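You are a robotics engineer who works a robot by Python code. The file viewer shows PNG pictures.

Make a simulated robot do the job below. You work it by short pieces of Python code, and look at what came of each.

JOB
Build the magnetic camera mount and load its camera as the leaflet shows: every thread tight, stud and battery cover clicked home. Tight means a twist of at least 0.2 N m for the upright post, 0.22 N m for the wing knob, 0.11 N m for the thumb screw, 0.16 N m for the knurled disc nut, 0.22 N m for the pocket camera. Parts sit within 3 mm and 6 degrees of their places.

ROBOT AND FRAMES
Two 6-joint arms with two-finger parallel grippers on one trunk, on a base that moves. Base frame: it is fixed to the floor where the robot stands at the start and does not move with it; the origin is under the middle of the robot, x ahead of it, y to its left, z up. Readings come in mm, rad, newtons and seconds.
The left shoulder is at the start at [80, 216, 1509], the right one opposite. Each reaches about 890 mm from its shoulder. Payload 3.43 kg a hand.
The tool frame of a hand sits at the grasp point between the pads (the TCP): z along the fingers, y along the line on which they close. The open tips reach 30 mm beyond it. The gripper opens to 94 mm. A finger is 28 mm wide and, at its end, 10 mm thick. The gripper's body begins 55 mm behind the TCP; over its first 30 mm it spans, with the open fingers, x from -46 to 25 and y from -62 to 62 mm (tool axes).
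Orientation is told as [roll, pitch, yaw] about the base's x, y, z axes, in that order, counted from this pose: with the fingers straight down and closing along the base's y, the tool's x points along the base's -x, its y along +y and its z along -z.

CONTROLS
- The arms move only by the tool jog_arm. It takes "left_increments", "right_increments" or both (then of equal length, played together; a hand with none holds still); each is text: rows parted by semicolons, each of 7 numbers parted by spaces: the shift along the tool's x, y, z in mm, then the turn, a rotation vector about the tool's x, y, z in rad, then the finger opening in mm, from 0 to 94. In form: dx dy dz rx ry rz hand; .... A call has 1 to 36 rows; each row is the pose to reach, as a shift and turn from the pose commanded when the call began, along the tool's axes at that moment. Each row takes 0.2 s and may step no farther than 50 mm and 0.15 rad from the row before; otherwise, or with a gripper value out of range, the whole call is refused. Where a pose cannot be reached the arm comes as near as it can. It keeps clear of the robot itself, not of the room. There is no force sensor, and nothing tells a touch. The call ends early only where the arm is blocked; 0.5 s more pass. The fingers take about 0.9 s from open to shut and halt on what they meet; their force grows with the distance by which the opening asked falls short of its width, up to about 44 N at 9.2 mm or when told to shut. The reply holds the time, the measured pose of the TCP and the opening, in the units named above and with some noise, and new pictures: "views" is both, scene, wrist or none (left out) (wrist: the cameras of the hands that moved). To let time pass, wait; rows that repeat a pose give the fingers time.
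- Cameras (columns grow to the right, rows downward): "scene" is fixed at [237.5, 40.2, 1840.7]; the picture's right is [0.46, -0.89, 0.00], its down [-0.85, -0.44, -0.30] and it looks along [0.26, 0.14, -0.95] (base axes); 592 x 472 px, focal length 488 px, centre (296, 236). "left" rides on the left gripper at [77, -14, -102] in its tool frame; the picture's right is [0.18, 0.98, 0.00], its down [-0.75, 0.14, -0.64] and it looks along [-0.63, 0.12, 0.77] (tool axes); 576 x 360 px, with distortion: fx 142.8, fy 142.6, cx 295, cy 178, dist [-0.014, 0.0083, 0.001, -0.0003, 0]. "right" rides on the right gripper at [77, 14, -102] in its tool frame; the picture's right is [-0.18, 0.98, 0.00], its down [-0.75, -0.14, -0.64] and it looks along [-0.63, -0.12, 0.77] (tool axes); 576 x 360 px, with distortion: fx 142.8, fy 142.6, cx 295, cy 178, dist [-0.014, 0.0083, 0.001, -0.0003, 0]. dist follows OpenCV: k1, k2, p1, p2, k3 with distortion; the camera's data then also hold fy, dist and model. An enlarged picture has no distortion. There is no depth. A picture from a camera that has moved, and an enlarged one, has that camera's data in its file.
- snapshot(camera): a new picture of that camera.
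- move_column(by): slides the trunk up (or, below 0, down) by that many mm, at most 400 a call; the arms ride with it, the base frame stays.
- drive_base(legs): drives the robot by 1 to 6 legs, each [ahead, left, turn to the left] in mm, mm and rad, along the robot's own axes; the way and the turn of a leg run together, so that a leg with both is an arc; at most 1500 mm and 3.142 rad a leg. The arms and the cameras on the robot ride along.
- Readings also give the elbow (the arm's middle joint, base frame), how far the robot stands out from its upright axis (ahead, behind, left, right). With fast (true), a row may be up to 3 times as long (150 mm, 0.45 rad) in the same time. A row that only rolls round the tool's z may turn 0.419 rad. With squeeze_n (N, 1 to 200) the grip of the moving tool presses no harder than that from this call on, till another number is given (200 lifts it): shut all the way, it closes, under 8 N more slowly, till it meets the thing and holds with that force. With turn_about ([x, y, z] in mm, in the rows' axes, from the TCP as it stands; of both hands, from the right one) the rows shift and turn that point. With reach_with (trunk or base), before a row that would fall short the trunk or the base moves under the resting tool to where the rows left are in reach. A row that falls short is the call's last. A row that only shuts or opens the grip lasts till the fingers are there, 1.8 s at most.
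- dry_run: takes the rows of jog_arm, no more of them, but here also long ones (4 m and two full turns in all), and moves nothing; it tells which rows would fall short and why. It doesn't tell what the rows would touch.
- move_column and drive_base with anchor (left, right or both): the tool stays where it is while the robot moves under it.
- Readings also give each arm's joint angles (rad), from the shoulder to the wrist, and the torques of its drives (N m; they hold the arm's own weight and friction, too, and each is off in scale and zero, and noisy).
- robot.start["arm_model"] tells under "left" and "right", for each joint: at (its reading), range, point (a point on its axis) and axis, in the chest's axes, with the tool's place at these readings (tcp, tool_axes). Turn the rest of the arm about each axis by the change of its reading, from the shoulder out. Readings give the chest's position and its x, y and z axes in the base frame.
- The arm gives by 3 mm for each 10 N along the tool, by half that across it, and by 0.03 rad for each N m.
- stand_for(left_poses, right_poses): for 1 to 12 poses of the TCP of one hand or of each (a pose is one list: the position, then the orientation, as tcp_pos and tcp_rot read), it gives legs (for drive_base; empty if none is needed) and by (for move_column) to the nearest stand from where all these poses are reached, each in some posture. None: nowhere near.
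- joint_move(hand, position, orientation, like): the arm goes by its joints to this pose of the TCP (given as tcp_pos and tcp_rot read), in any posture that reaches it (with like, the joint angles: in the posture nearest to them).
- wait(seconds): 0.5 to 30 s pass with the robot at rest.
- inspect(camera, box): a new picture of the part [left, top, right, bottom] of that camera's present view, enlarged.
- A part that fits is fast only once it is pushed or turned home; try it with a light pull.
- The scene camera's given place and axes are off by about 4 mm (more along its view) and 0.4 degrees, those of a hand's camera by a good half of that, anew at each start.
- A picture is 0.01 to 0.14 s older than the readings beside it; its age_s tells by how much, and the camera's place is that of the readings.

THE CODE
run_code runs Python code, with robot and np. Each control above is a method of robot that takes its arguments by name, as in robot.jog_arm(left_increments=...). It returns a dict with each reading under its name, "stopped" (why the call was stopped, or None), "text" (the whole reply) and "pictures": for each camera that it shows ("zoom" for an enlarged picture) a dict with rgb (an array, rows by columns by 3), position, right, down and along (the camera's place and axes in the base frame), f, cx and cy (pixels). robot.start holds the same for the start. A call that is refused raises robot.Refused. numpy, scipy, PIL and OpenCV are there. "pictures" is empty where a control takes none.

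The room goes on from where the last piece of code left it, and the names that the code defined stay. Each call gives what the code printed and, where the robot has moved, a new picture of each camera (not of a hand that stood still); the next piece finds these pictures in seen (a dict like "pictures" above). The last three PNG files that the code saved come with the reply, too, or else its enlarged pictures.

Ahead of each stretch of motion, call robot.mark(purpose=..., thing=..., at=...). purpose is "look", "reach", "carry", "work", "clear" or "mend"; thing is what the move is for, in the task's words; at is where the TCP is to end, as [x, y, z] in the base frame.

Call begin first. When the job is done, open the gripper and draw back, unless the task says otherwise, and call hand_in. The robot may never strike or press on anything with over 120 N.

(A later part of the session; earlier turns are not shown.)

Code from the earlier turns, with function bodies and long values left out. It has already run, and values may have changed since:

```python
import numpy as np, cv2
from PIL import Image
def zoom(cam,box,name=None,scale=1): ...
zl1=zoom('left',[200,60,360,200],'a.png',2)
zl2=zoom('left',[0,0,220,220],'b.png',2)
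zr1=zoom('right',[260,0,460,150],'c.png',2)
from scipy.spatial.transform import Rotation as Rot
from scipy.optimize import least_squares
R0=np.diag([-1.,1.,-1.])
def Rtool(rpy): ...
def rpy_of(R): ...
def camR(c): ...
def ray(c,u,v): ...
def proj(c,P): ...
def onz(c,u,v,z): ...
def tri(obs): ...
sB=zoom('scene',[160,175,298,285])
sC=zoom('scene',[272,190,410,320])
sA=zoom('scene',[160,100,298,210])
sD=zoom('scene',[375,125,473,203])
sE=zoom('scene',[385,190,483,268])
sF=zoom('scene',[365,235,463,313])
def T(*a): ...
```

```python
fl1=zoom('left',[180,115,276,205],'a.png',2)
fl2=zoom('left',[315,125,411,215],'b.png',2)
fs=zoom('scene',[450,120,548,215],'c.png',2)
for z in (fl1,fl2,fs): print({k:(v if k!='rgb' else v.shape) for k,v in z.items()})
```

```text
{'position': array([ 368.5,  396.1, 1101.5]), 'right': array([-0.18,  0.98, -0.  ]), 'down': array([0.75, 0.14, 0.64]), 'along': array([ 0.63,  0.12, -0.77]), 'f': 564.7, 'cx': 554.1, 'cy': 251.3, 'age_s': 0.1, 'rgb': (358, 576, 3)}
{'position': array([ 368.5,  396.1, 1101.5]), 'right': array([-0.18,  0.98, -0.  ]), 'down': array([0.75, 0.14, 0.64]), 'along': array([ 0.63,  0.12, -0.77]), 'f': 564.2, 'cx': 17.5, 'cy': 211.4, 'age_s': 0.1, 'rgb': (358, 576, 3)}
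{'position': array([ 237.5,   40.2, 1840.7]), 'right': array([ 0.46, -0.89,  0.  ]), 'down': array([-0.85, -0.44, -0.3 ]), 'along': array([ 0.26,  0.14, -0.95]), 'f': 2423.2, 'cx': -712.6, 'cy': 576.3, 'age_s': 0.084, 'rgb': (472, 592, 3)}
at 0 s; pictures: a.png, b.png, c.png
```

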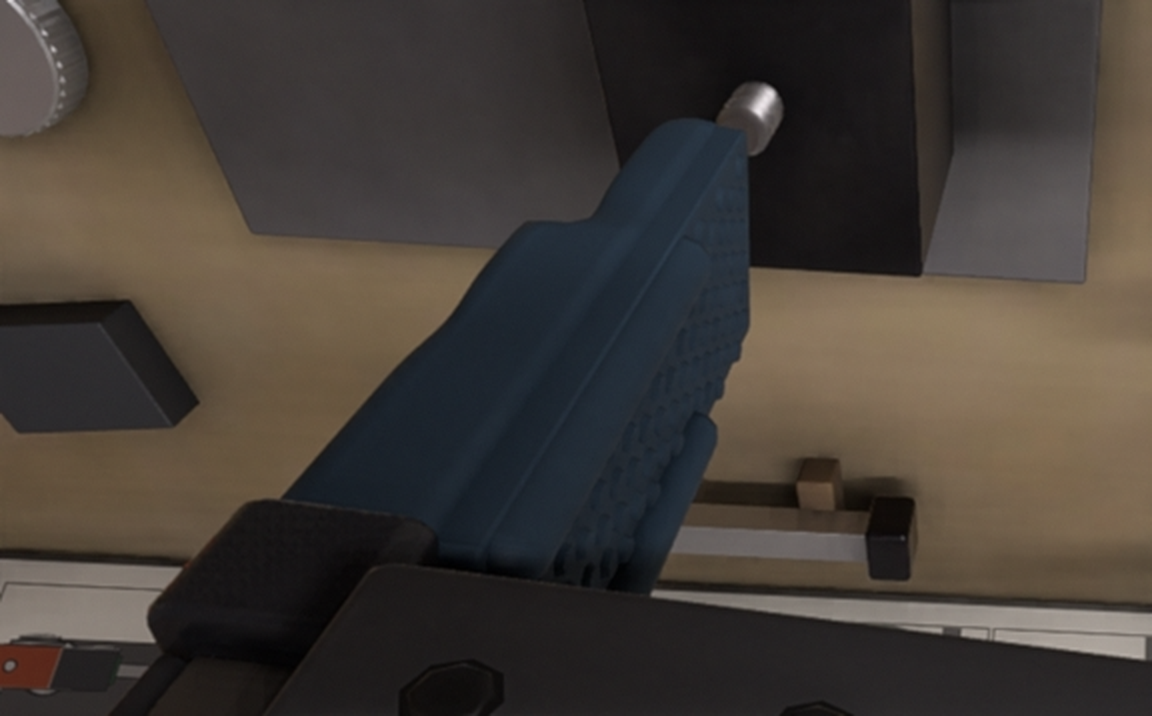

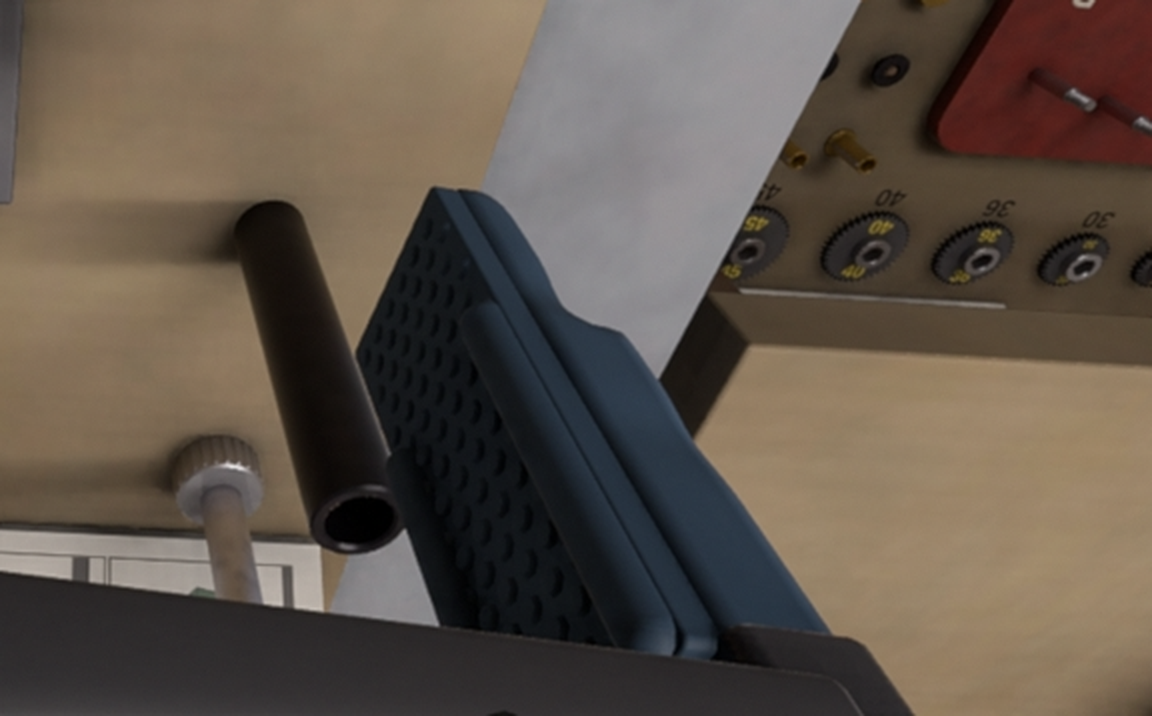

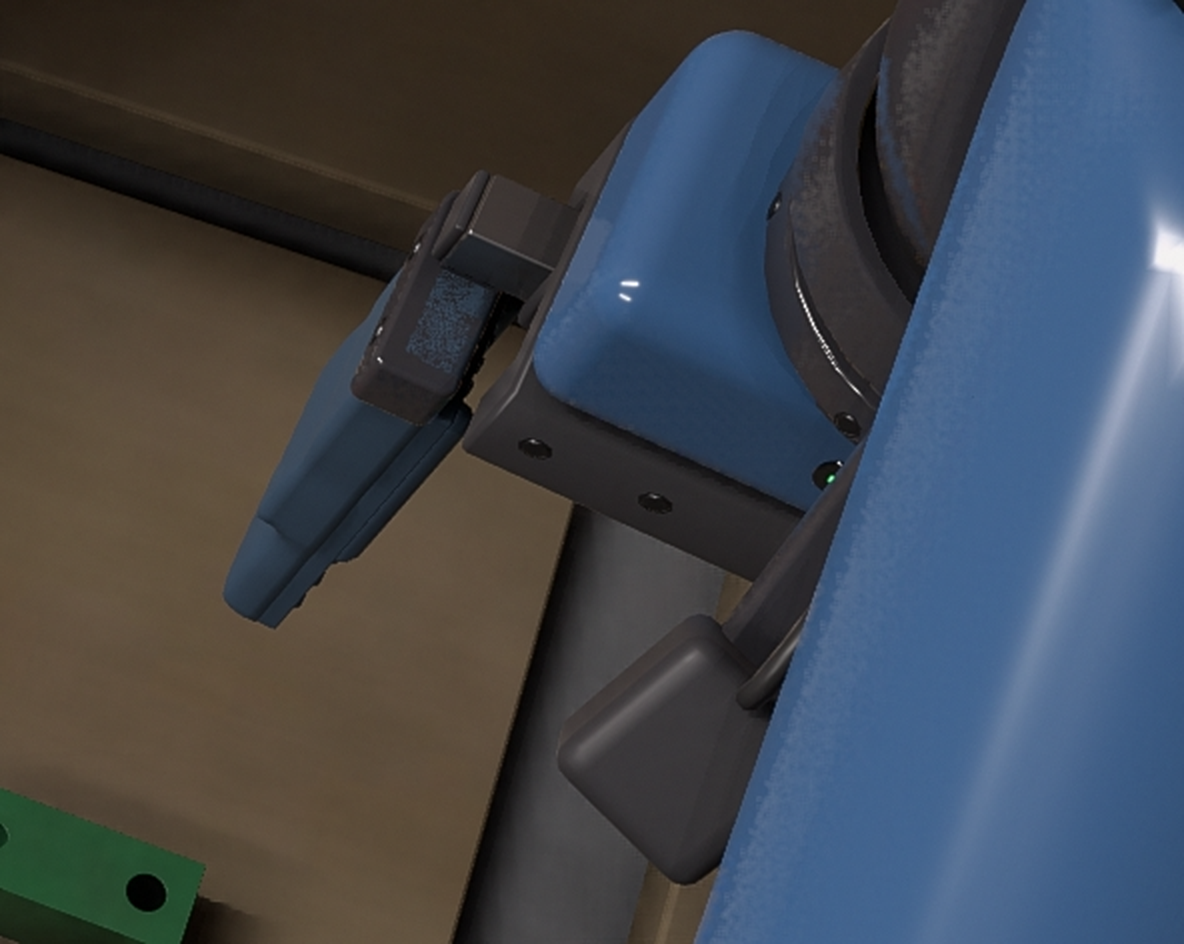

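```python
st=robot.start
def pose(r,h): return np.array(r[h+'_tcp_pos'],float),Rtool(r[h+'_tcp_rot'])
p,R=pose(st,'left')
print((fl1['position']-p)@R); print(R.T@camR(fl1))
for c,y in ((fl1,-47),(fl2,47)):
    for x in (14,-14):
        print(x,y,2*proj(c,p+R@np.array([x,y,30.])))
for c,u,v,y in ((fl1,746,130,-47),(fl1,750,325,-47),(fl2,432,188,47),(fl2,356,355,47)):
    o,d=ray(c,u/2,v/2);o=(o-p)@R;d=d@R
    print(o+d*(y-o[1])/d[1], o+d*(30-o[2])/d[2])
fr1=zoom('right',[195,135,265,205],'a.png',2)
fr2=zoom('right',[325,120,395,190],'b.png',2)
print(fr1['f'],fr2['f'])
print(robot.snapshot(camera='left').keys())
print(robot.inspect(camera='left',box=[200,100,260,160]).keys())
```

```text
[  75.2   -15.3  -102.91]
[[ 0.18 -0.75 -0.63]
 [ 0.98  0.14  0.12]
 [ 0.   -0.64  0.77]]
14 -47 [758.7  139.25]
-14 -47 [761.15 334.97]
14 47 [417.46 188.31]
-14 47 [341.42 357.02]
[ 17.59 -47.    24.03] [ 14.89 -48.49  30.  ]
[ -8.78 -47.    24.1 ] [-12.68 -48.47  30.  ]
[16.15 47.   26.16] [14.39 48.85 30.  ]
[-10.55  47.    25.93] [-13.26  48.97  30.  ]
726.6 724.9
dict_keys(['stopped', 'text', 'taken', 'pictures'])
dict_keys(['stopped', 'text', '5.91 times; it has an f, cx and cy of its own', 'pictures'])
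at 0 s; pictures: a.png, b.png
```

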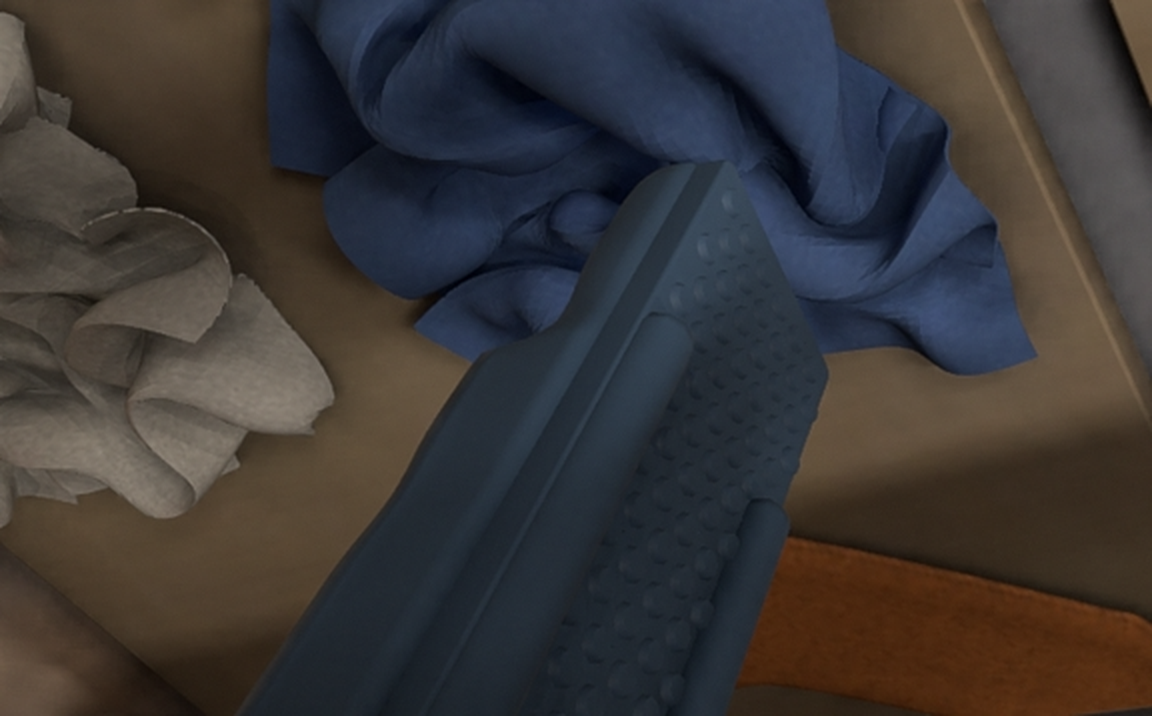

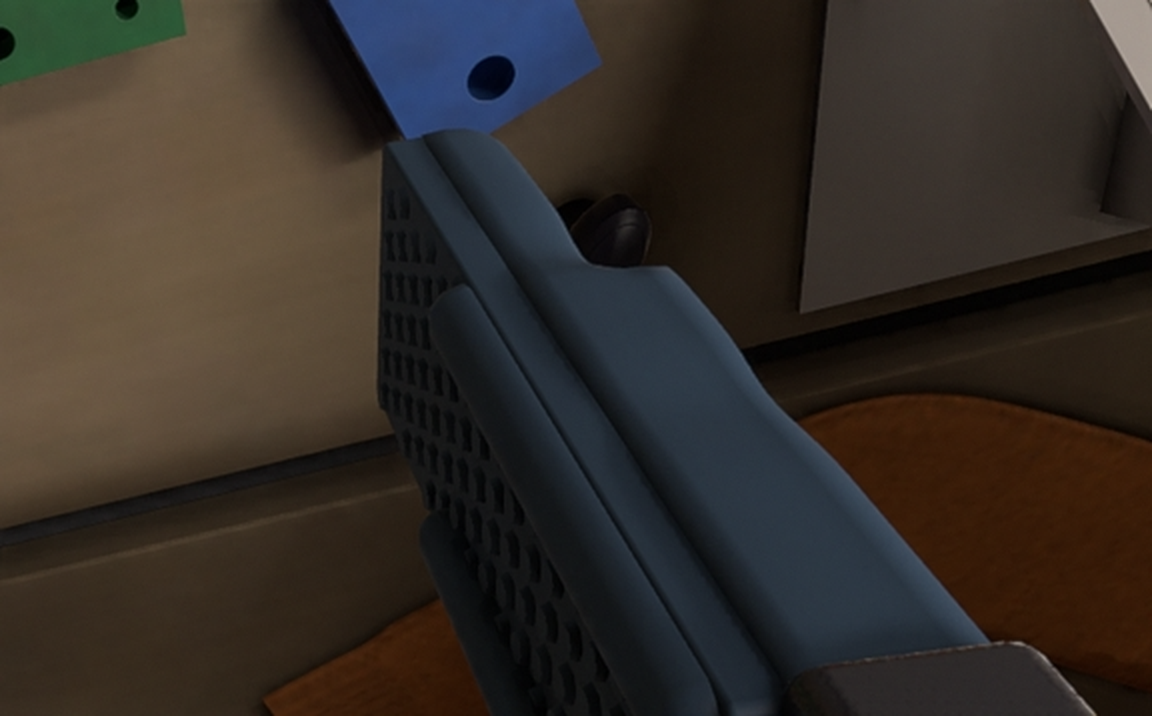

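```python
def tag(c,name): c['name']=name; return c
for c in (sA,sB,sC,sD,sE,sF,fs): tag(c,'scene')
for c in (zl1,zl2,fl1,fl2): tag(c,'left')
for c in (zr1,fr1,fr2): tag(c,'right')
OBS={}
def ob(n,*a): OBS.setdefault(n,[]).extend([(c,u/2,v/2) for c,u,v in a])
ob('plateFL',(sB,95,535),(zl1,661,56),(zl2,961,228))
ob('plateFR',(sB,820,805),(zl2,478,188))
ob('plateBR',(sB,999,366),(zl1,103,431),(zl2,604,468),(fl1,251,233))
ob('magFL',(sB,213,394),(zl1,523,222))
ob('magFR',(sB,407,464),(zl1,301,210))
ob('brass',(sC,218,669),(zl2,273,167))
ob('red1',(sC,419,745),(zl2,105,152))
ob('disc',(sC,231,379),(zl2,474,388))
ob('button',(sC,655,98),(zl2,351,602),(zr1,782,260))
ob('bay1',(sC,635,313),(zl2,218,502),(zr1,761,47))
ob('bay2',(sC,644,251),(zl2,259,535),(zr1,764,116))
ob('felt',(sF,769,668),(zr1,189,154))
ob('bluebig',(sD,369,561),(zr1,536,607),(zl2,404,685),(fr2,491,78))
ob('bluesmall',(sD,300,757),(zr1,533,535))
ob('greenbig',(sE,835,240),(zr1,306,592))
ob('greensmall',(sE,649,169),(zr1,366,575),(fr2,127,8))
ob('bat1',(sE,550,663),(zr1,311,365))
ob('bat2',(sE,869,776),(zr1,195,408))
ob('stud',(sF,412,501),(zr1,364,31))
ob('coverBL',(sC,338,77),(zr1,958,154),(fl1,174,426))
ob('coverFL',(sC,312,177),(zr1,974,48),(fl1,100,322))
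ob('coverBR',(sC,475,109),(zr1,843,209),(fl1,18,432))
ob('camBR',(sC,719,61),(zr1,738,327))
ob('camBL',(sC,607,42),(zr1,827,281))
ob('camFR',(sC,670,363),(zl2,168,485))
ob('blueBL',(sD,228,488),(fr2,602,65),(zr1,588,602))
ob('blueFR',(sD,524,819),(zr1,455,563))
ob('blueFL',(sD,241,813),(zr1,543,503))
# fingers
FO=[]
pl,Rl=pose(st,'left');pr,Rr=pose(st,'right')
for c,u,v,sx,sy in ((fl1,746,130,1,-1),(fl1,750,325,-1,-1),(fl2,432,188,1,1),(fl2,356,355,-1,1)): FO.append((c,u/2,v/2,pl,Rl,sx,sy))
for c,u,v,sx,sy in ((fr1,729,162,1,-1),(fr1,829,372,-1,-1),(fr2,385,144,1,1),(fr2,377,390,-1,1),(fs,275,628,1,1)): FO.append((c,u/2,v/2,pr,Rr,sx,sy))
CAL={k:np.zeros(6) for k in ('scene','left','right')}
def cpose(c,cal=None):
    x=(cal or CAL)[c['name']];Rc=c.get('_R')
    if Rc is None: Rc=c['_R']=camR(c)
    return np.array(c['position'],float)+Rc@x[:3],Rc@Rot.from_rotvec(x[3:]).as_matrix()
def proj(c,P,cal=None):
    o,Rc=cpose(c,cal);q=(np.atleast_2d(P)-o)@Rc
    return np.squeeze(np.c_[c['cx']+c['f']*q[:,0]/q[:,2],c['cy']+c['f']*q[:,1]/q[:,2]])
def ray(c,u,v):
    o,Rc=cpose(c);d=Rc@np.array([(u-c['cx'])/c['f'],(v-c['cy'])/c['f'],1.]); return o,d/np.linalg.norm(d)
names=list(OBS)
x0=np.r_[np.zeros(18),1.5,14,np.concatenate([tri(OBS[n])[0] for n in names])]
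def res(x):
    cal={'scene':x[:6],'left':x[6:12],'right':x[12:18]};r=[]
    for i,n in enumerate(names):
        for c,u,v in OBS[n]: r+=list((proj(c,x[20+3*i:23+3*i],cal)-[u,v])/0.7)
    for c,u,v,p,R,sx,sy in FO: r+=list((proj(c,p+R@np.array([sx*x[19],sy*(47+x[18]),30]),cal)-[u,v])/2)
    r+=list(x[:6]/[4,4,7,.007,.007,.007])+list(x[6:12]/[2,2,3,.004,.004,.004])+list(x[12:18]/[2,2,3,.004,.004,.004])+[(x[18]-1.2)/.7,(x[19]-14)/.5]
    return np.array(r)
s=least_squares(res,x0,loss='soft_l1');x=s.x
CAL={'scene':x[:6],'left':x[6:12],'right':x[12:18]}
for k,v in CAL.items(): print(k,v[:3],np.degrees(v[3:]))
print(x[18:20],np.sqrt(np.mean(s.fun**2)))
PT={}
for i,n in enumerate(names): PT[n]=x[20+3*i:23+3*i]; print(n,PT[n],tri(OBS[n])[1])
for c,u,v,p,R,sx,sy in FO: print(proj(c,p+R@np.array([sx*x[19],sy*(47+x[18]),30]))-[u,v])
```

```text
scene [-0.38  3.32  0.65] [-0.2   0.4  -0.27]
left [-0.29  0.68  1.4 ] [ 0.07  0.02 -0.11]
right [ 1.7  -2.34  2.91] [ 0.08  0.09 -0.05]
[ 1.4  13.67] 0.44039027240179823
plateFL [380.73 399.99 865.92] [0.24, 0.14, 0.14]
plateFR [403.74 212.12 864.28] [0.05, 0.05]
plateBR [521.11 226.66 865.95] [0.21, 0.11, 0.24, 0.37]
magFL [413.96 374.14 919.19] [0.31, 0.31]
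magFR [420.22 325.38 920.47] [0.05, 0.05]
brass [411.53 137.7  864.16] [0.04, 0.04]
red1 [418.51  78.16 863.98] [0.08, 0.08]
disc [488.35 174.01 863.21] [0.04, 0.04]
button [602.83 100.27 913.43] [0.15, 0.15, 0.01]
bay1 [543.83  77.76 912.43] [0.22, 0.38, 0.16]
bay2 [561.05  83.28 912.72] [0.22, 0.11, 0.14]
felt [ 527.96 -119.85  863.92] [0.01, 0.01]
bluebig [739.78  28.29 877.88] [0.35, 0.49, 0.17, 0.34]
bluesmall [699.28  23.75 878.44] [0.03, 0.03]
greenbig [707.87 -98.29 875.62] [0.05, 0.05]
greensmall [705.12 -64.41 875.33] [0.02, 0.17, 0.15]
bat1 [604.   -81.15 900.14] [0.5, 0.5]
bat2 [ 609.53 -134.93  903.03] [0.04, 0.04]
stud [514.68 -51.33 902.52] [0.05, 0.05]
coverBL [584.98 189.28 863.89] [0.05, 0.07, 0.04]
coverFL [554.61 182.09 863.78] [0.78, 0.46, 0.33]
coverBR [594.44 148.9  864.23] [0.26, 0.24, 0.04]
camBR [621.6   89.28 912.64] [0.02, 0.02]
camBL [612.44 119.77 912.27] [0.3, 0.3]
camFR [535.89  63.22 911.94] [0.7, 0.7]
blueBL [740.9   56.39 878.62] [0.24, 0.25, 0.07]
blueFR [707.53 -16.05 877.03] [0.47, 0.47]
blueFL [685.32  28.57 877.02] [0.36, 0.36]
[-0.01  0.58]
[-0.29  0.2 ]
[ 0.16 -0.44]
[-0.2  -0.79]
[ 0.65 -1.05]
[-0.35  0.48]
[-0.83 -0.08]
[0.28 0.6 ]
[-1.11 -0.63]
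at 0 s; pictures: none, as the robot has not moved
```

```python
def Z(c,u,v,z): return onz(c,u/2,v/2,z)
print('bottoms: blue',T((sD,212,867),(zr1,531,492)), 'camFL', T((sC,538,400),(zl2,359,426)),'camBL bottom',T((zl2,482,555),(sC,591,108)))
print('cover bottom',T((sC,311,186),(fl1,131,300)))
print('mag bottom FR',T((sB,443,531),(zl1,372,168)))
print('stud top',T((sB,351,299),(fl1,743,131)))
print('post collar top',T((sA,210,366),(fl2,220,494)))
print('bar head top',T((sA,598,518),(fl1,889,557)))
print('knob top',T((sD,330,195),(fr2,625,232)))
print('thumb',T((sC,585,496),(zl2,203,375)),'pin',T((sC,792,568),(zl2,45,373)))
print('card top corners',T((sE,741,356),(zr1,314,532)),T((sE,873,402),(zr1,265,546)))
print('sleeve bottom',Z(fl2,270,232,852.5),Z(fl2,270,232,853.5))
pb=Z(fl2,270,232,852.5)
def onvert(c,u,v,P):
    o,d=ray(c,u/2,v/2);t=((P[:2]-o[:2])@d[:2])/(d[:2]@d[:2]);return o+t*d
print('sleeve top',onvert(fl2,357,519,pb))
pc=T((sA,210,366),(fl2,220,494))[0]
print('post top',onvert(sA,68,46,pc),onvert(sA,83,80,pc))
print('bar hole',Z(sA,972,661,872),'bar tip',Z(sA,1062,697,868))
s0=tag(dict(st['pictures']['scene']),'scene')
print('leaflet bottom',onz(s0,181,131,853),onz(s0,353,191,853))
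print('bench corners',onz(s0,443,366,853),onz(s0,103,243,853),onz(s0,500,160,853))
a=tag(zoom('right',[300,100,576,290],'a.png',2),'right')
b=tag(zoom('scene',[280,0,592,160],'b.png',2),'scene')
```

```text
bottoms: blue (array([684.47,  28.79, 853.89]), [0.24, 0.24]) camFL (array([526.86,  93.73, 853.55]), [0.19, 0.19]) camBL bottom (array([613.71, 119.14, 853.24]), [1.44, 1.44])
cover bottom (array([554.73, 182.26, 852.95]), [0.16, 0.16])
mag bottom FR (array([420.29, 325.44, 867.58]), [0.02, 0.02])
stud top (array([446.23, 353.39, 932.59]), [0.03, 0.03])
post collar top (array([581.49, 490.34, 863.96]), [0.55, 0.55])
bar head top (array([586.29, 376.15, 875.35]), [0.71, 0.71])
knob top (array([788.31,  63.26, 893.7 ]), [4.75, 4.75])
thumb (array([499.08,  67.99, 878.18]), [1.3, 1.3]) pin (array([506.69,   8.2 , 884.14]), [0.25, 0.25])
card top corners (array([673.49, -89.86, 890.52]), [0.07, 0.07]) (array([ 677.37, -114.7 ,  886.65]), [1.24, 1.24])
sleeve bottom [501.8  480.44 852.5 ] [501.27 480.1  853.5 ]
sleeve top [501.9  480.28 954.41]
post top [ 581.14  490.61 1015.24] [ 581.14  490.61 1001.2 ]
bar hole [597.56 275.3  872.  ] bar tip [600.96 251.58 868.  ]
leaflet bottom [606.9  518.28 853.  ] [656.57 110.56 853.  ]
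bench corners [ 405.6  -205.53  853.  ] [305.49 524.51 853.  ] [ 876.84 -147.63  853.  ]
at 0 s; pictures: a.png, b.png
```

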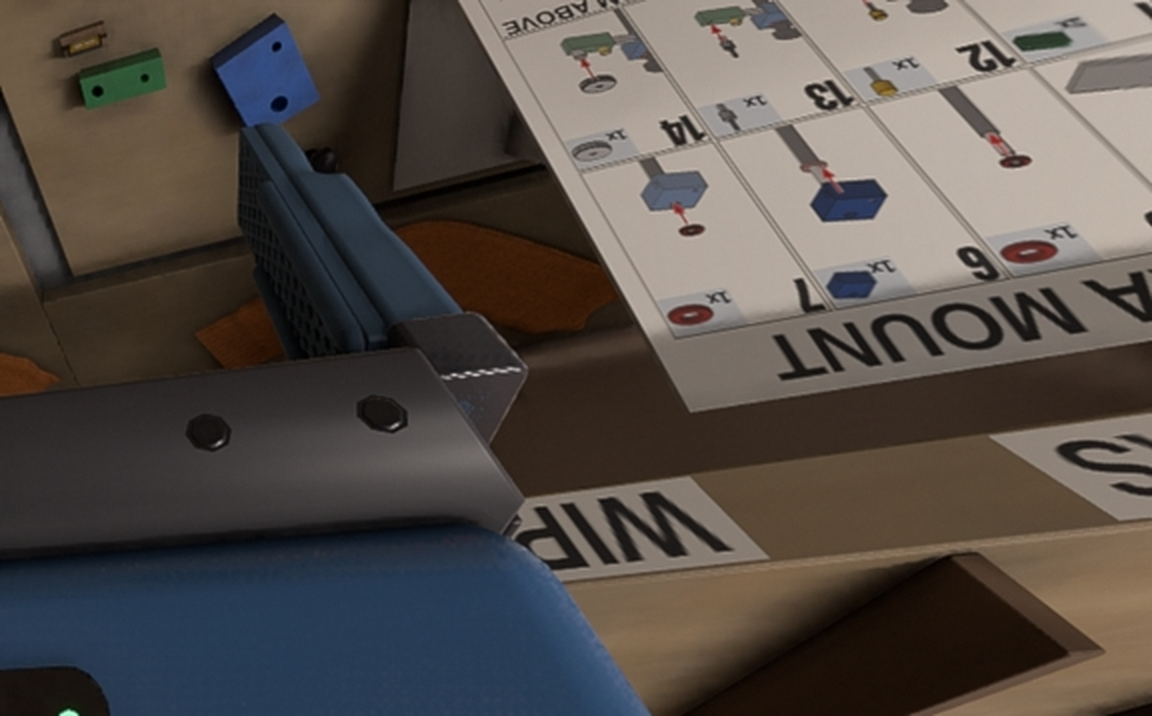

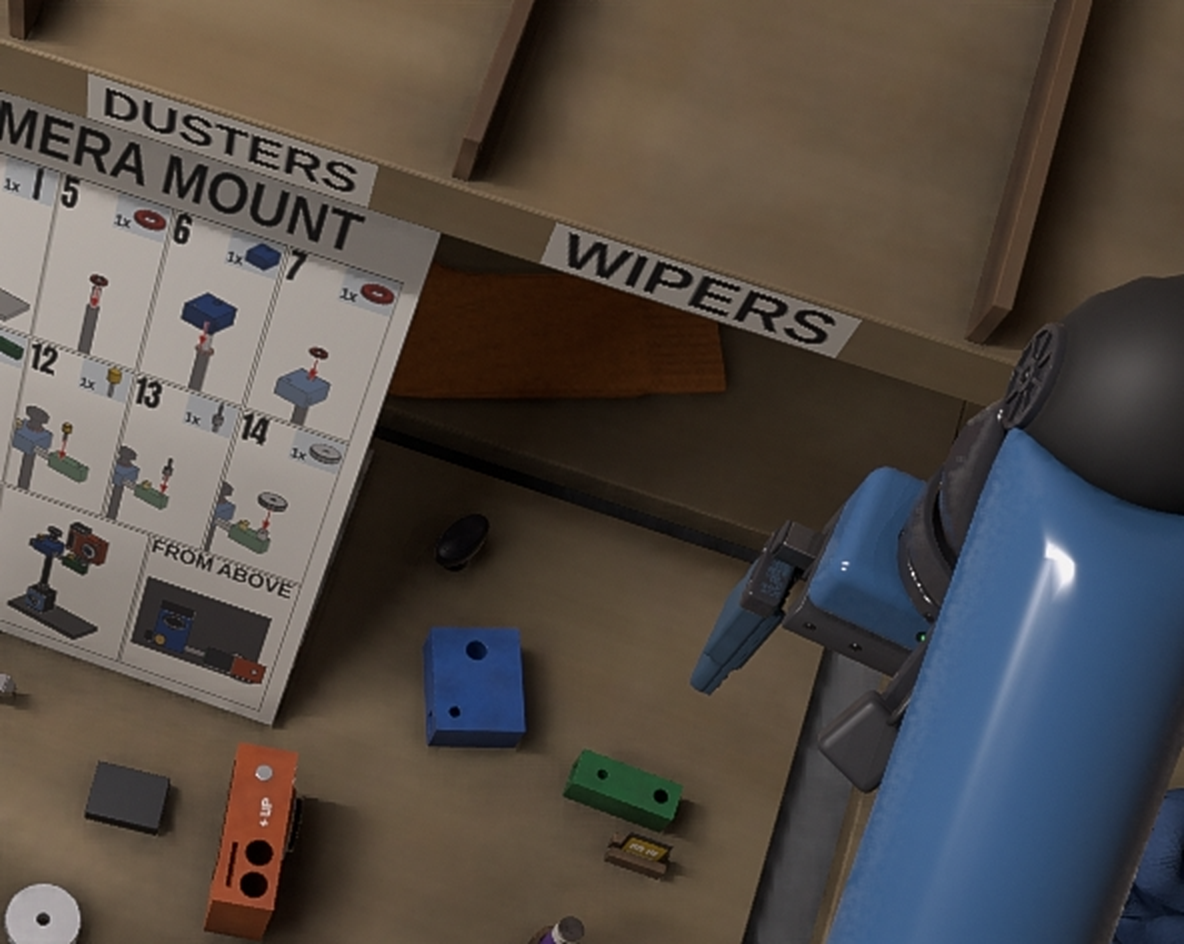

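```python
print('WIPERS lower left',T((a,689,477),(b,542,262)),'upper left',T((a,767,558),(b,558,223)))
print('DUSTERS lower right',T((a,991,436),(b,367,206)))
print('leaf frame top right',T((a,675,338),(b,402,282)))
print('leaf frame 7/14',T((a,580,170),(b,349,440)))
print('divider',T((a,955,553),(b,470,180)))
print('leaf BR', T((b,272,724),(zr1,713,391)))
print('leaf stand back',Z(a,394,190,853))
print('knob', Z(sD,330,205,880),Z(sD,303,285,853))
for z in (200,300,400): print(onz(s0,235,366,z),onz(s0,340,410,z))
c=tag(zoom('scene',[160,330,400,472],'a.png',1),'scene')
c2=tag(zoom('left',[150,0,480,120],'b.png',2),'left')
print(robot.stand_for(right_poses=[[800,62,895,0,0,0],[446,353,1060,0,0,0]]))
print(robot.stand_for(left_poses=[[581,490,1000,0,0,0],[446,353,1100,0,0,0],[411,137,890,0,0,0]]))
```

```text
WIPERS lower left (array([ 771.33,   80.26, 1160.59]), [0.16, 0.16]) upper left (array([ 771.38,   80.13, 1187.05]), [0.15, 0.15])
DUSTERS lower right (array([ 761.93,  158.7 , 1160.74]), [0.02, 0.02])
leaf frame top right (array([ 786.3 ,  138.72, 1089.74]), [0.01, 0.01])
leaf frame 7/14 (array([ 742.71,  133.76, 1014.79]), [1.19, 1.19])
divider (array([ 768.96,  121.17, 1191.08]), [1.06, 1.06])
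leaf BR (array([653.63, 113.01, 857.72]), [0.03, 0.03])
leaf stand back [844.02 137.55 853.  ]
knob [800.06  63.04 880.  ] [798.49  61.44 853.  ]
[204.96 232.25 200.  ] [ 241.9  -129.36  200.  ]
[206.78 220.47 300.  ] [ 241.46 -119.08  300.  ]
[208.59 208.69 400.  ] [ 241.02 -108.8   400.  ]
{'stopped': None, 'text': 'legs: [[150.0, 75.0, 0.0], [0.0, 0.0, 0.524]]\nby: 0.0', 'legs': [[150.0, 75.0, 0.0], [0.0, 0.0, 0.524]], 'by': 0.0, 'pictures': {}}
{'stopped': None, 'text': 'legs: None\nby: None', 'legs': None, 'by': None, 'pictures': {}}
at 0 s; pictures: scene, a.png, b.png
```

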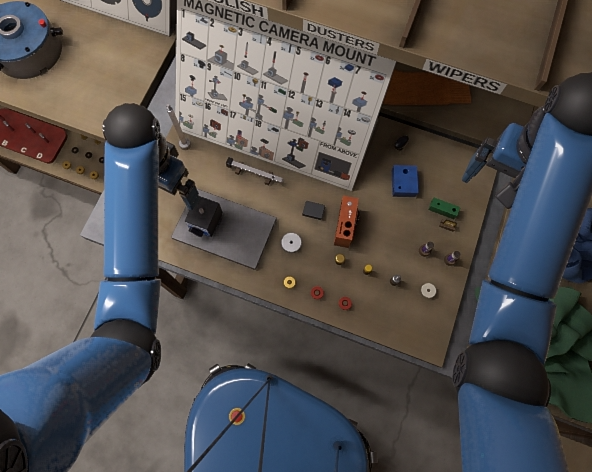

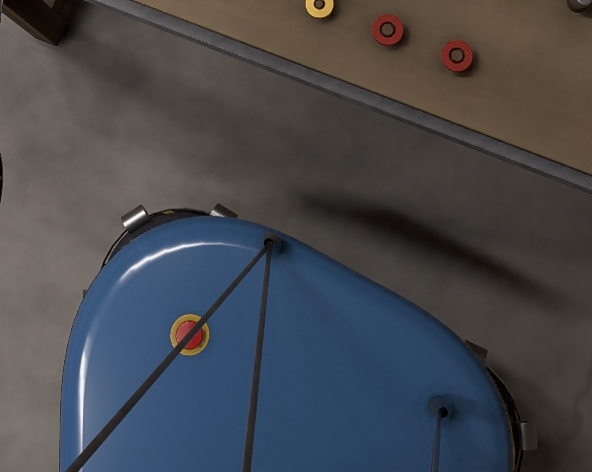

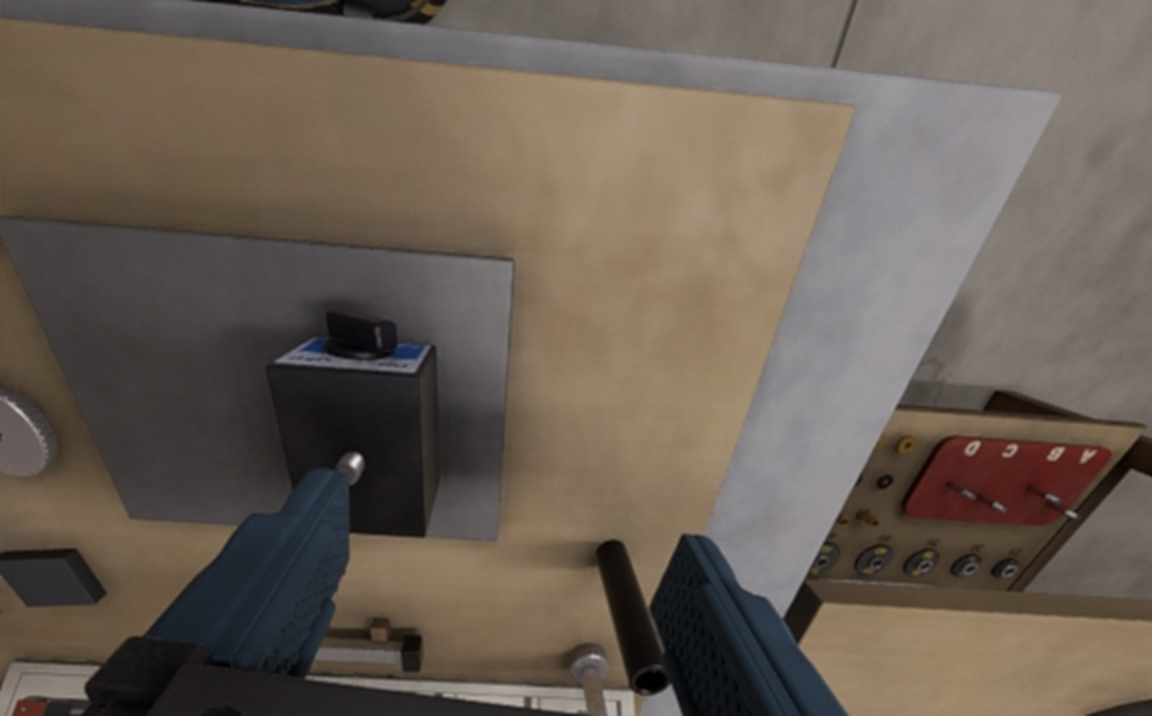

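```python
from scipy.spatial.transform import Slerp
from scipy.ndimage import map_coordinates, gaussian_filter
A=lambda *a: np.array(a,float)
def Rd(yaw=0,lean=0,roll=0):
    # yaw about z (deg); lean: fingertips swing forward (deg)
    return Rot.from_euler('z',yaw,degrees=True).as_matrix()@Rot.from_euler('y',-lean,degrees=True).as_matrix()@Rot.from_euler('x',roll,degrees=True).as_matrix()@R0
S={'r':st}
CUR={h:list(pose(st,h))+[94.] for h in ('left','right')}   # best estimate of the pose, and the opening last asked
LOG=[]
def upd(r):
    if 'left_tcp_pos' in r: S['r']=r; LOG.append({k:v for k,v in r.items() if k!='pictures'})
    if r.get('stopped'): print('STOPPED:',r['stopped'])
    return r
def dense(start,wps,blend=40):
    P=[start[0]]+[np.array(w[0],float) for w in wps];Rs=[start[1]]+[w[1] for w in wps];W=[start[2]]+[w[2] for w in wps]
    n=len(P);sl=Slerp(np.arange(n),Rot.from_matrix(Rs))
    L=[max(np.linalg.norm(P[i+1]-P[i]),1e-6) for i in range(n-1)]
    def lin(t):
        i=min(int(t),n-2);return P[i]+(t-i)*(P[i+1]-P[i])
    ts=np.linspace(0,n-1,200*(n-1)+1);out=np.array([lin(t) for t in ts])
    for i in range(1,n-1):
        b=wps[i-1][3] if len(wps[i-1])>3 else blend
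        if b<=0: continue
        a0=min(b/L[i-1],.5);a1=min(b/L[i],.5);m=(ts>=i-a0)&(ts<=i+a1);s=((ts[m]-(i-a0))/(a0+a1))[:,None]
        out[m]=(1-s)**2*lin(i-a0)+2*s*(1-s)*P[i]+s**2*lin(i+a1)
    return out,sl(ts),np.interp(ts,np.arange(n),W)
def plan(start,wps,v=42,w=0.13,blend=40,n=None,ease=True):
    P,Rr,W=dense(start,wps,blend)
    d=np.maximum(np.maximum(np.linalg.norm(np.diff(P,axis=0),axis=1)/v,(Rr[:-1].inv()*Rr[1:]).magnitude()/w),np.abs(np.diff(W))/22)+1e-9
    s=np.r_[0,np.cumsum(d)];tot=s[-1]
    N=max(int(np.ceil(tot+(1.4 if ease and tot>1 else 0))),1) if n is None else n
    wt=np.ones(N)
    if ease and N>=3: wt[0]=.55;wt[-1]=.3;wt[-2]=.75
    q=np.cumsum(wt)/wt.sum()*tot;idx=np.interp(q,s,np.arange(len(s)))
    out=[]
    for x in idx:
        i=min(int(x),len(s)-2);f=x-i
        out.append((P[i]*(1-f)+P[i+1]*f,(Rr[i]*Rot.from_rotvec((Rr[i].inv()*Rr[i+1]).as_rotvec()*f)).as_matrix(),W[i]*(1-f)+W[i+1]*f))
    return out
def rowtxt(start,poses):
    p0,Ra=start[0],start[1]
    return '; '.join(' '.join(['%.2f'%a for a in (p-p0)@Ra]+['%.4f'%a for a in Rot.from_matrix(Ra.T@R).as_rotvec()]+['%.1f'%np.clip(w,0,94)]) for p,R,w in poses)
def play(left=None,right=None,dry=False,**kw):
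    d={h:list(p) for h,p in (('left',left),('right',right)) if p}
    N=max(len(p) for p in d.values())
    for h in d: d[h]+= [d[h][-1]]*(N-len(d[h]))
    if dry:
        k=int(np.ceil(N/36))
        r=robot.dry_run(**{h+'_increments':rowtxt(CUR[h],d[h][::-1][::k][::-1]) for h in d});print(r['text']);return r
    for i in range(0,N,36):
        r=upd(robot.jog_arm(**{h+'_increments':rowtxt(CUR[h],d[h][i:i+36]) for h in d},**kw))
        for h in d: CUR[h]=list(d[h][i:i+36][-1])
        if r['stopped']: print(r['text']);break
    return r
def go(h,wps,v=42,w=.13,blend=40,dry=False,**kw):
    return play(**{h:plan(CUR[h],wps,v,w,blend)},dry=dry,**kw)
def show(h,r=None):
    r=r or S['r'];p,R=pose(r,h)
    print(h,'t',r['time'],'pos',p,'err',p-CUR[h][0],'rot err deg',np.degrees(Rot.from_matrix(R@CUR[h][1].T).as_rotvec()),'w',r[h+'_width'],'\n  q',r[h+'_joint angles'],'tau',r[h+'_joint torques'],'chest z',r['chest position'][2])
def base(cam):
    return tag(robot.snapshot(camera=cam)['pictures'][cam],cam)
def look(cam,P,half=None,b=None):
    b=b or base(cam);o,Rc=cpose(b);q=(np.array(P,float)-o)@Rc;xy=q[:2]/q[2];r2=xy@xy
    if cam!='scene': xy=xy*(1-0.014*r2+0.0083*r2*r2)
    u,v=b['cx']+b['f']*xy[0],b['cy']+b['f']*xy[1];H,Wd=b['rgb'].shape[:2]
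    hh=H/12 if half is None else max(H/12,half*b['f']/q[2]);hh=min(hh,H/2);hw=hh*Wd/H
    u=np.clip(u,hw,Wd-hw);v=np.clip(v,hh,H-hh)
    return tag(zoom(cam,np.round([u-hw,v-hh,u+hw,v+hh])),cam)
def samp(img,uv):
    return np.stack([map_coordinates(img[...,k],[uv[...,1]-.5,uv[...,0]-.5],order=1,mode='nearest') for k in range(3)],-1)
def sm(c):
    if '_g' not in c: c['_g']=gaussian_filter(np.sqrt(c['rgb'].astype(float)*255),(0.8,0.8,0))
    return c['_g']
def edges(c,P3,N3,rng,sign=0):
    ts=np.linspace(-rng,rng,41);Q=P3[:,None]+ts[None,:,None]*N3[:,None]
    uv=proj(c,Q.reshape(-1,3)).reshape(len(P3),41,2);I=samp(sm(c),uv);G=np.gradient(I,axis=1)
    g=np.linalg.norm(G,axis=2) if sign==0 else np.maximum(sign*G.sum(2),0)
    g=g*(1-.3*(ts/rng)**2);k=np.clip(g.argmax(1),1,39);i=np.arange(len(P3))
    a,b_,d=g[i,k-1],g[i,k],g[i,k+1];off=np.clip(.5*(a-d)/np.minimum(a-2*b_+d,-1e-9),-1,1)
    t=ts[k]+off*(ts[1]-ts[0]);return P3+t[:,None]*N3,b_
def fitcirc(c,P,r,arcs=((0,360),),rng=1.2,sign=0,fixr=False,E=np.eye(3),it=3):
    P=np.array(P,float);th=np.radians(np.concatenate([np.arange(a,b_,5) for a,b_ in arcs]));N=np.cos(th)[:,None]*E[:,0]+np.sin(th)[:,None]*E[:,1]
    for k in range(it):
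        Q,g=edges(c,P+r*N,N,rng if k==0 else max(rng*.6,.5),sign);xy=(Q-P)@E[:,:2]
        s=least_squares(lambda x:np.r_[np.linalg.norm(xy-x[:2],axis=1)-(r if fixr else x[2]),1e-3*(x[2]-r)],[0,0,r],loss='cauchy',f_scale=.12)
        P=P+E[:,:2]@s.x[:2];r=r if fixr else s.x[2]
    c.setdefault('ov',[]).append(P+r*N)
    return dict(P=P,r=round(float(r),2),mad=round(float(np.median(np.abs(s.fun))),3),ob=(c,*proj(c,P)))
def circ(P,r,E=np.eye(3),n=48):
    th=np.linspace(0,2*np.pi,n,endpoint=False);return np.array(P,float)+r*(np.cos(th)[:,None]*E[:,0]+np.sin(th)[:,None]*E[:,1])
def seg(a,b,n=20): return np.linspace(np.array(a,float),np.array(b,float),n)
def draw(c,scale=2,extra=(),gamma=1,crop=None):
    im=(255*(c['rgb']/255.)**gamma).astype(np.uint8);im=cv2.resize(im,None,fx=scale,fy=scale,interpolation=cv2.INTER_CUBIC)
    for L,col in ((c.get('ov',[]),(0,255,0)),(extra,(255,0,255))):
        for Q in L:
            for u,v in np.atleast_2d(proj(c,Q))*scale:
                if abs(u)<1e4 and abs(v)<1e4: cv2.circle(im,(int(u*16-8),int(v*16-8)),16,col,-1,cv2.LINE_AA,4)
    if crop is not None:
        u,v=proj(c,crop[0])*scale;h=crop[1];pad=np.pad(im,((h,h),(h,h),(0,0)));u=int(np.clip(u,0,im.shape[1]));v=int(np.clip(v,0,im.shape[0]));im=pad[v:v+2*h,u:u+2*h]
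    return im
def save(name,*ims,cols=3):
    H=max(i.shape[0] for i in ims);W=max(i.shape[1] for i in ims);cols=min(cols,len(ims));rows=-(-len(ims)//cols)
    out=np.zeros((rows*H,cols*W,3),np.uint8)
    for k,i in enumerate(ims): out[k//cols*H:k//cols*H+i.shape[0],k%cols*W:k%cols*W+i.shape[1]]=i
    Image.fromarray(out).save(name)
def pf(n,f): print(n,f['P'],'r',f['r'],'mad',f['mad'])
ims=[];SO={}
sb=base('scene')
for n,P,rs in (('brass',PT['brass'],(12,4.6)),('red1',PT['red1'],(13.5,6.7)),('red2',Z(sC,622,821,864),(13.5,6.7)),('felt',PT['felt'],(15,3.6)),('disc',PT['disc'],(22,4)),('mstud',A(446.2,353.4,932.6),(3.2,))):
    c=look('scene',P,b=sb)
    for r_ in rs:
        f=fitcirc(c,P,r_,rng=1.0);pf(n,f);SO[n,r_]=f
    ims.append(draw(c,3,crop=(P,200)))
save('a.png',*ims)
go('left',[(A(425,200,985),Rd(),50),(A(411.5,137.7,930),Rd(),40),(A(411.5,137.7,888),Rd(),40),(A(446,353,970),Rd(),40),(A(581,490,968),Rd(),40),(A(446,353,1050),Rd(),40),(A(446,353,1060),Rd(),40)],dry=True);
```

```text
brass [411.46 137.59 864.16] r 11.44 mad 0.03
brass [411.5  137.66 864.16] r 4.81 mad 0.018
red1 [418.41  78.03 863.98] r 13.0 mad 0.066
red1 [418.38  78.1  863.98] r 6.37 mad 0.049
red2 [425.53  18.57 864.  ] r 13.03 mad 0.048
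red2 [425.65  18.59 864.  ] r 6.36 mad 0.051
felt [ 527.68 -120.16  863.92] r 14.99 mad 0.061
felt [ 527.72 -120.18  863.92] r 3.45 mad 0.04
disc [488.19 173.87 863.21] r 20.57 mad 0.066
disc [488.45 173.87 863.21] r 3.8 mad 0.029
mstud [446.06 353.02 932.6 ] r 3.98 mad 0.062
left hand would fall short: row 24 (row 24: joint 5 at its end (1 is at the shoulder); short by 9.0 mm and 0.0 rad; no clear posture reaches the last pose from here; it does with the base -71.0 mm ahead and 71.0 to the left; it does with the tool turned by [0.262, 0.0, 0.0] rad about the base axes; with reach_with the robot looks for a place from which the rows are in reach)
at 0 s; pictures: scene, a.png
```

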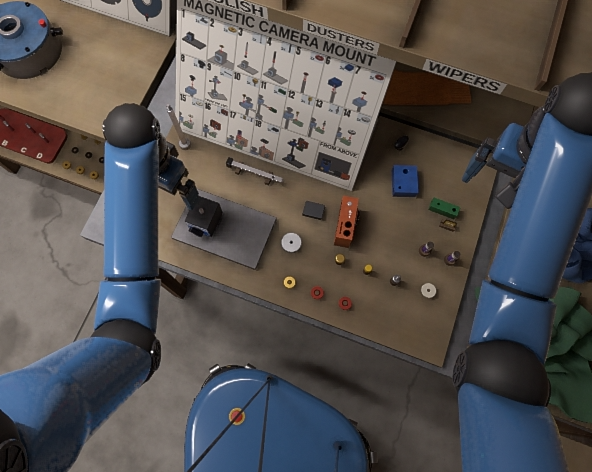

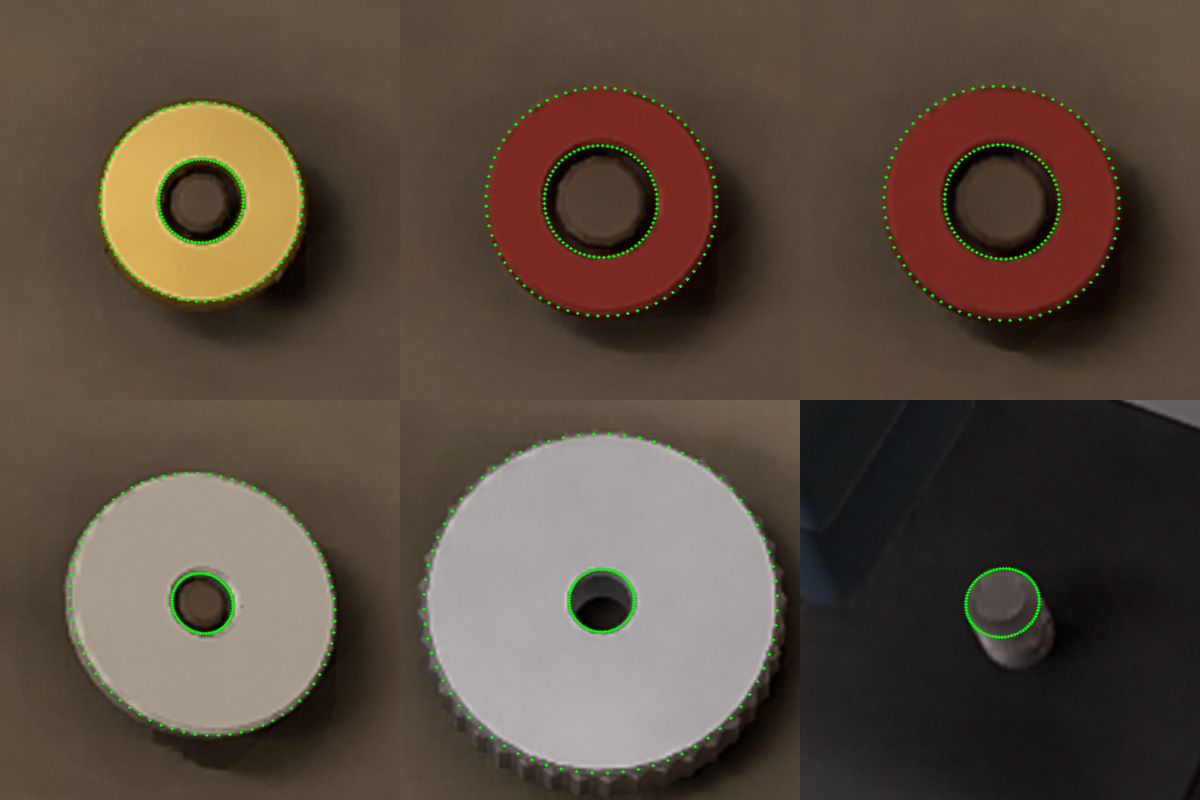

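```python
robot.mark(purpose='reach',thing='brass washer',at=[411.5,137.6,888])
r=go('left',[(A(418,190,985),Rd(),55),(A(411.5,137.6,925),Rd(),38)],blend=60)
show('left')
b=base('left');p,R=pose(r,'left')
print((b['position']-p)@R, R.T@camR(b))
for i in range(3): print(base('left')['position'],base('scene')['position'])
c=look('left',PT['brass'],b=b);
f1=fitcirc(c,SO['brass',4.6]['P'],4.8,rng=1.5);pf('hole',f1)
f2=fitcirc(c,SO['brass',4.6]['P'],11.45,rng=1.5);pf('out',f2)
save('a.png',draw(c,2))
```

```text
left t 2.8 pos [411.1 137.4 924.2] err [-0.4 -0.2 -0.8] rot err deg [0.23 0.11 0.17] w 38.1 
  q [-0.234, -0.042, 0.0, 1.684, -0.003, -1.648, 0.236] tau [-0.41, 6.45, 0.46, 7.11, 0.06, -0.24, -0.06] chest z 1508.5
[  75.35  -15.06 -103.51] [[ 0.18 -0.76 -0.63]
 [ 0.98  0.14  0.12]
 [ 0.   -0.64  0.77]]
[ 336.   121.7 1027.8] [ 237.5   40.2 1840.7]
[ 336.   121.7 1027.8] [ 237.5   40.2 1840.7]
[ 336.   121.7 1027.8] [ 237.5   40.2 1840.7]
hole [410.66 137.18 864.16] r 4.31 mad 0.05
out [410.65 136.99 864.16] r 11.87 mad 0.057
at 3 s; pictures: scene, left, a.png
```

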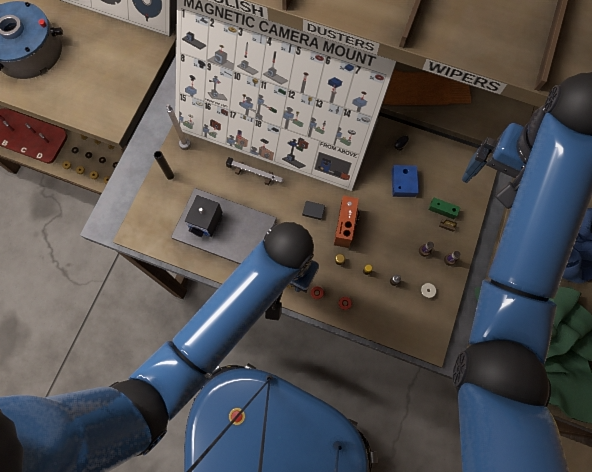

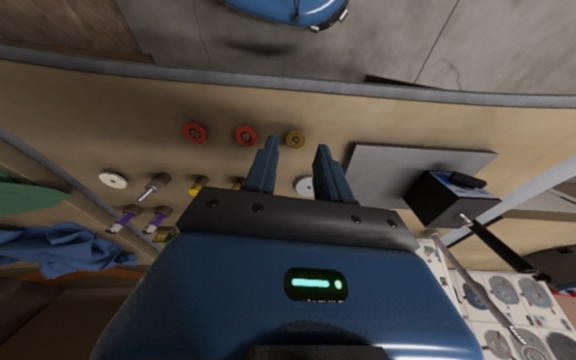

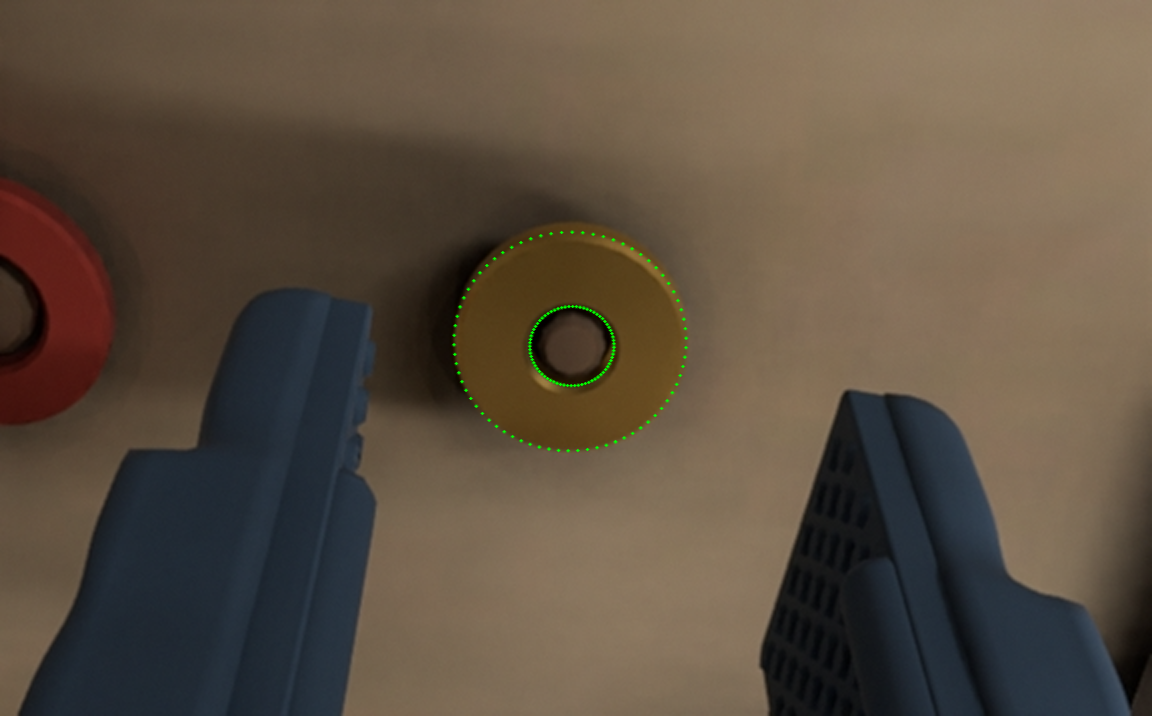

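```python
L1=c; p1,R1=p,R; b1=b
sb=base('scene')
Lm=look('left',A(430,350,910),half=55,b=b)
Sm=look('scene',A(440,350,910),b=sb)
Ss=look('scene',A(540,485,930),half=75,b=sb)
save('a.png',draw(Lm,2,gamma=.7));save('b.png',draw(Sm,2,gamma=.7));save('c.png',draw(Ss,2,gamma=.7))
```

```text
at 3 s; pictures: a.png, b.png, c.png
```

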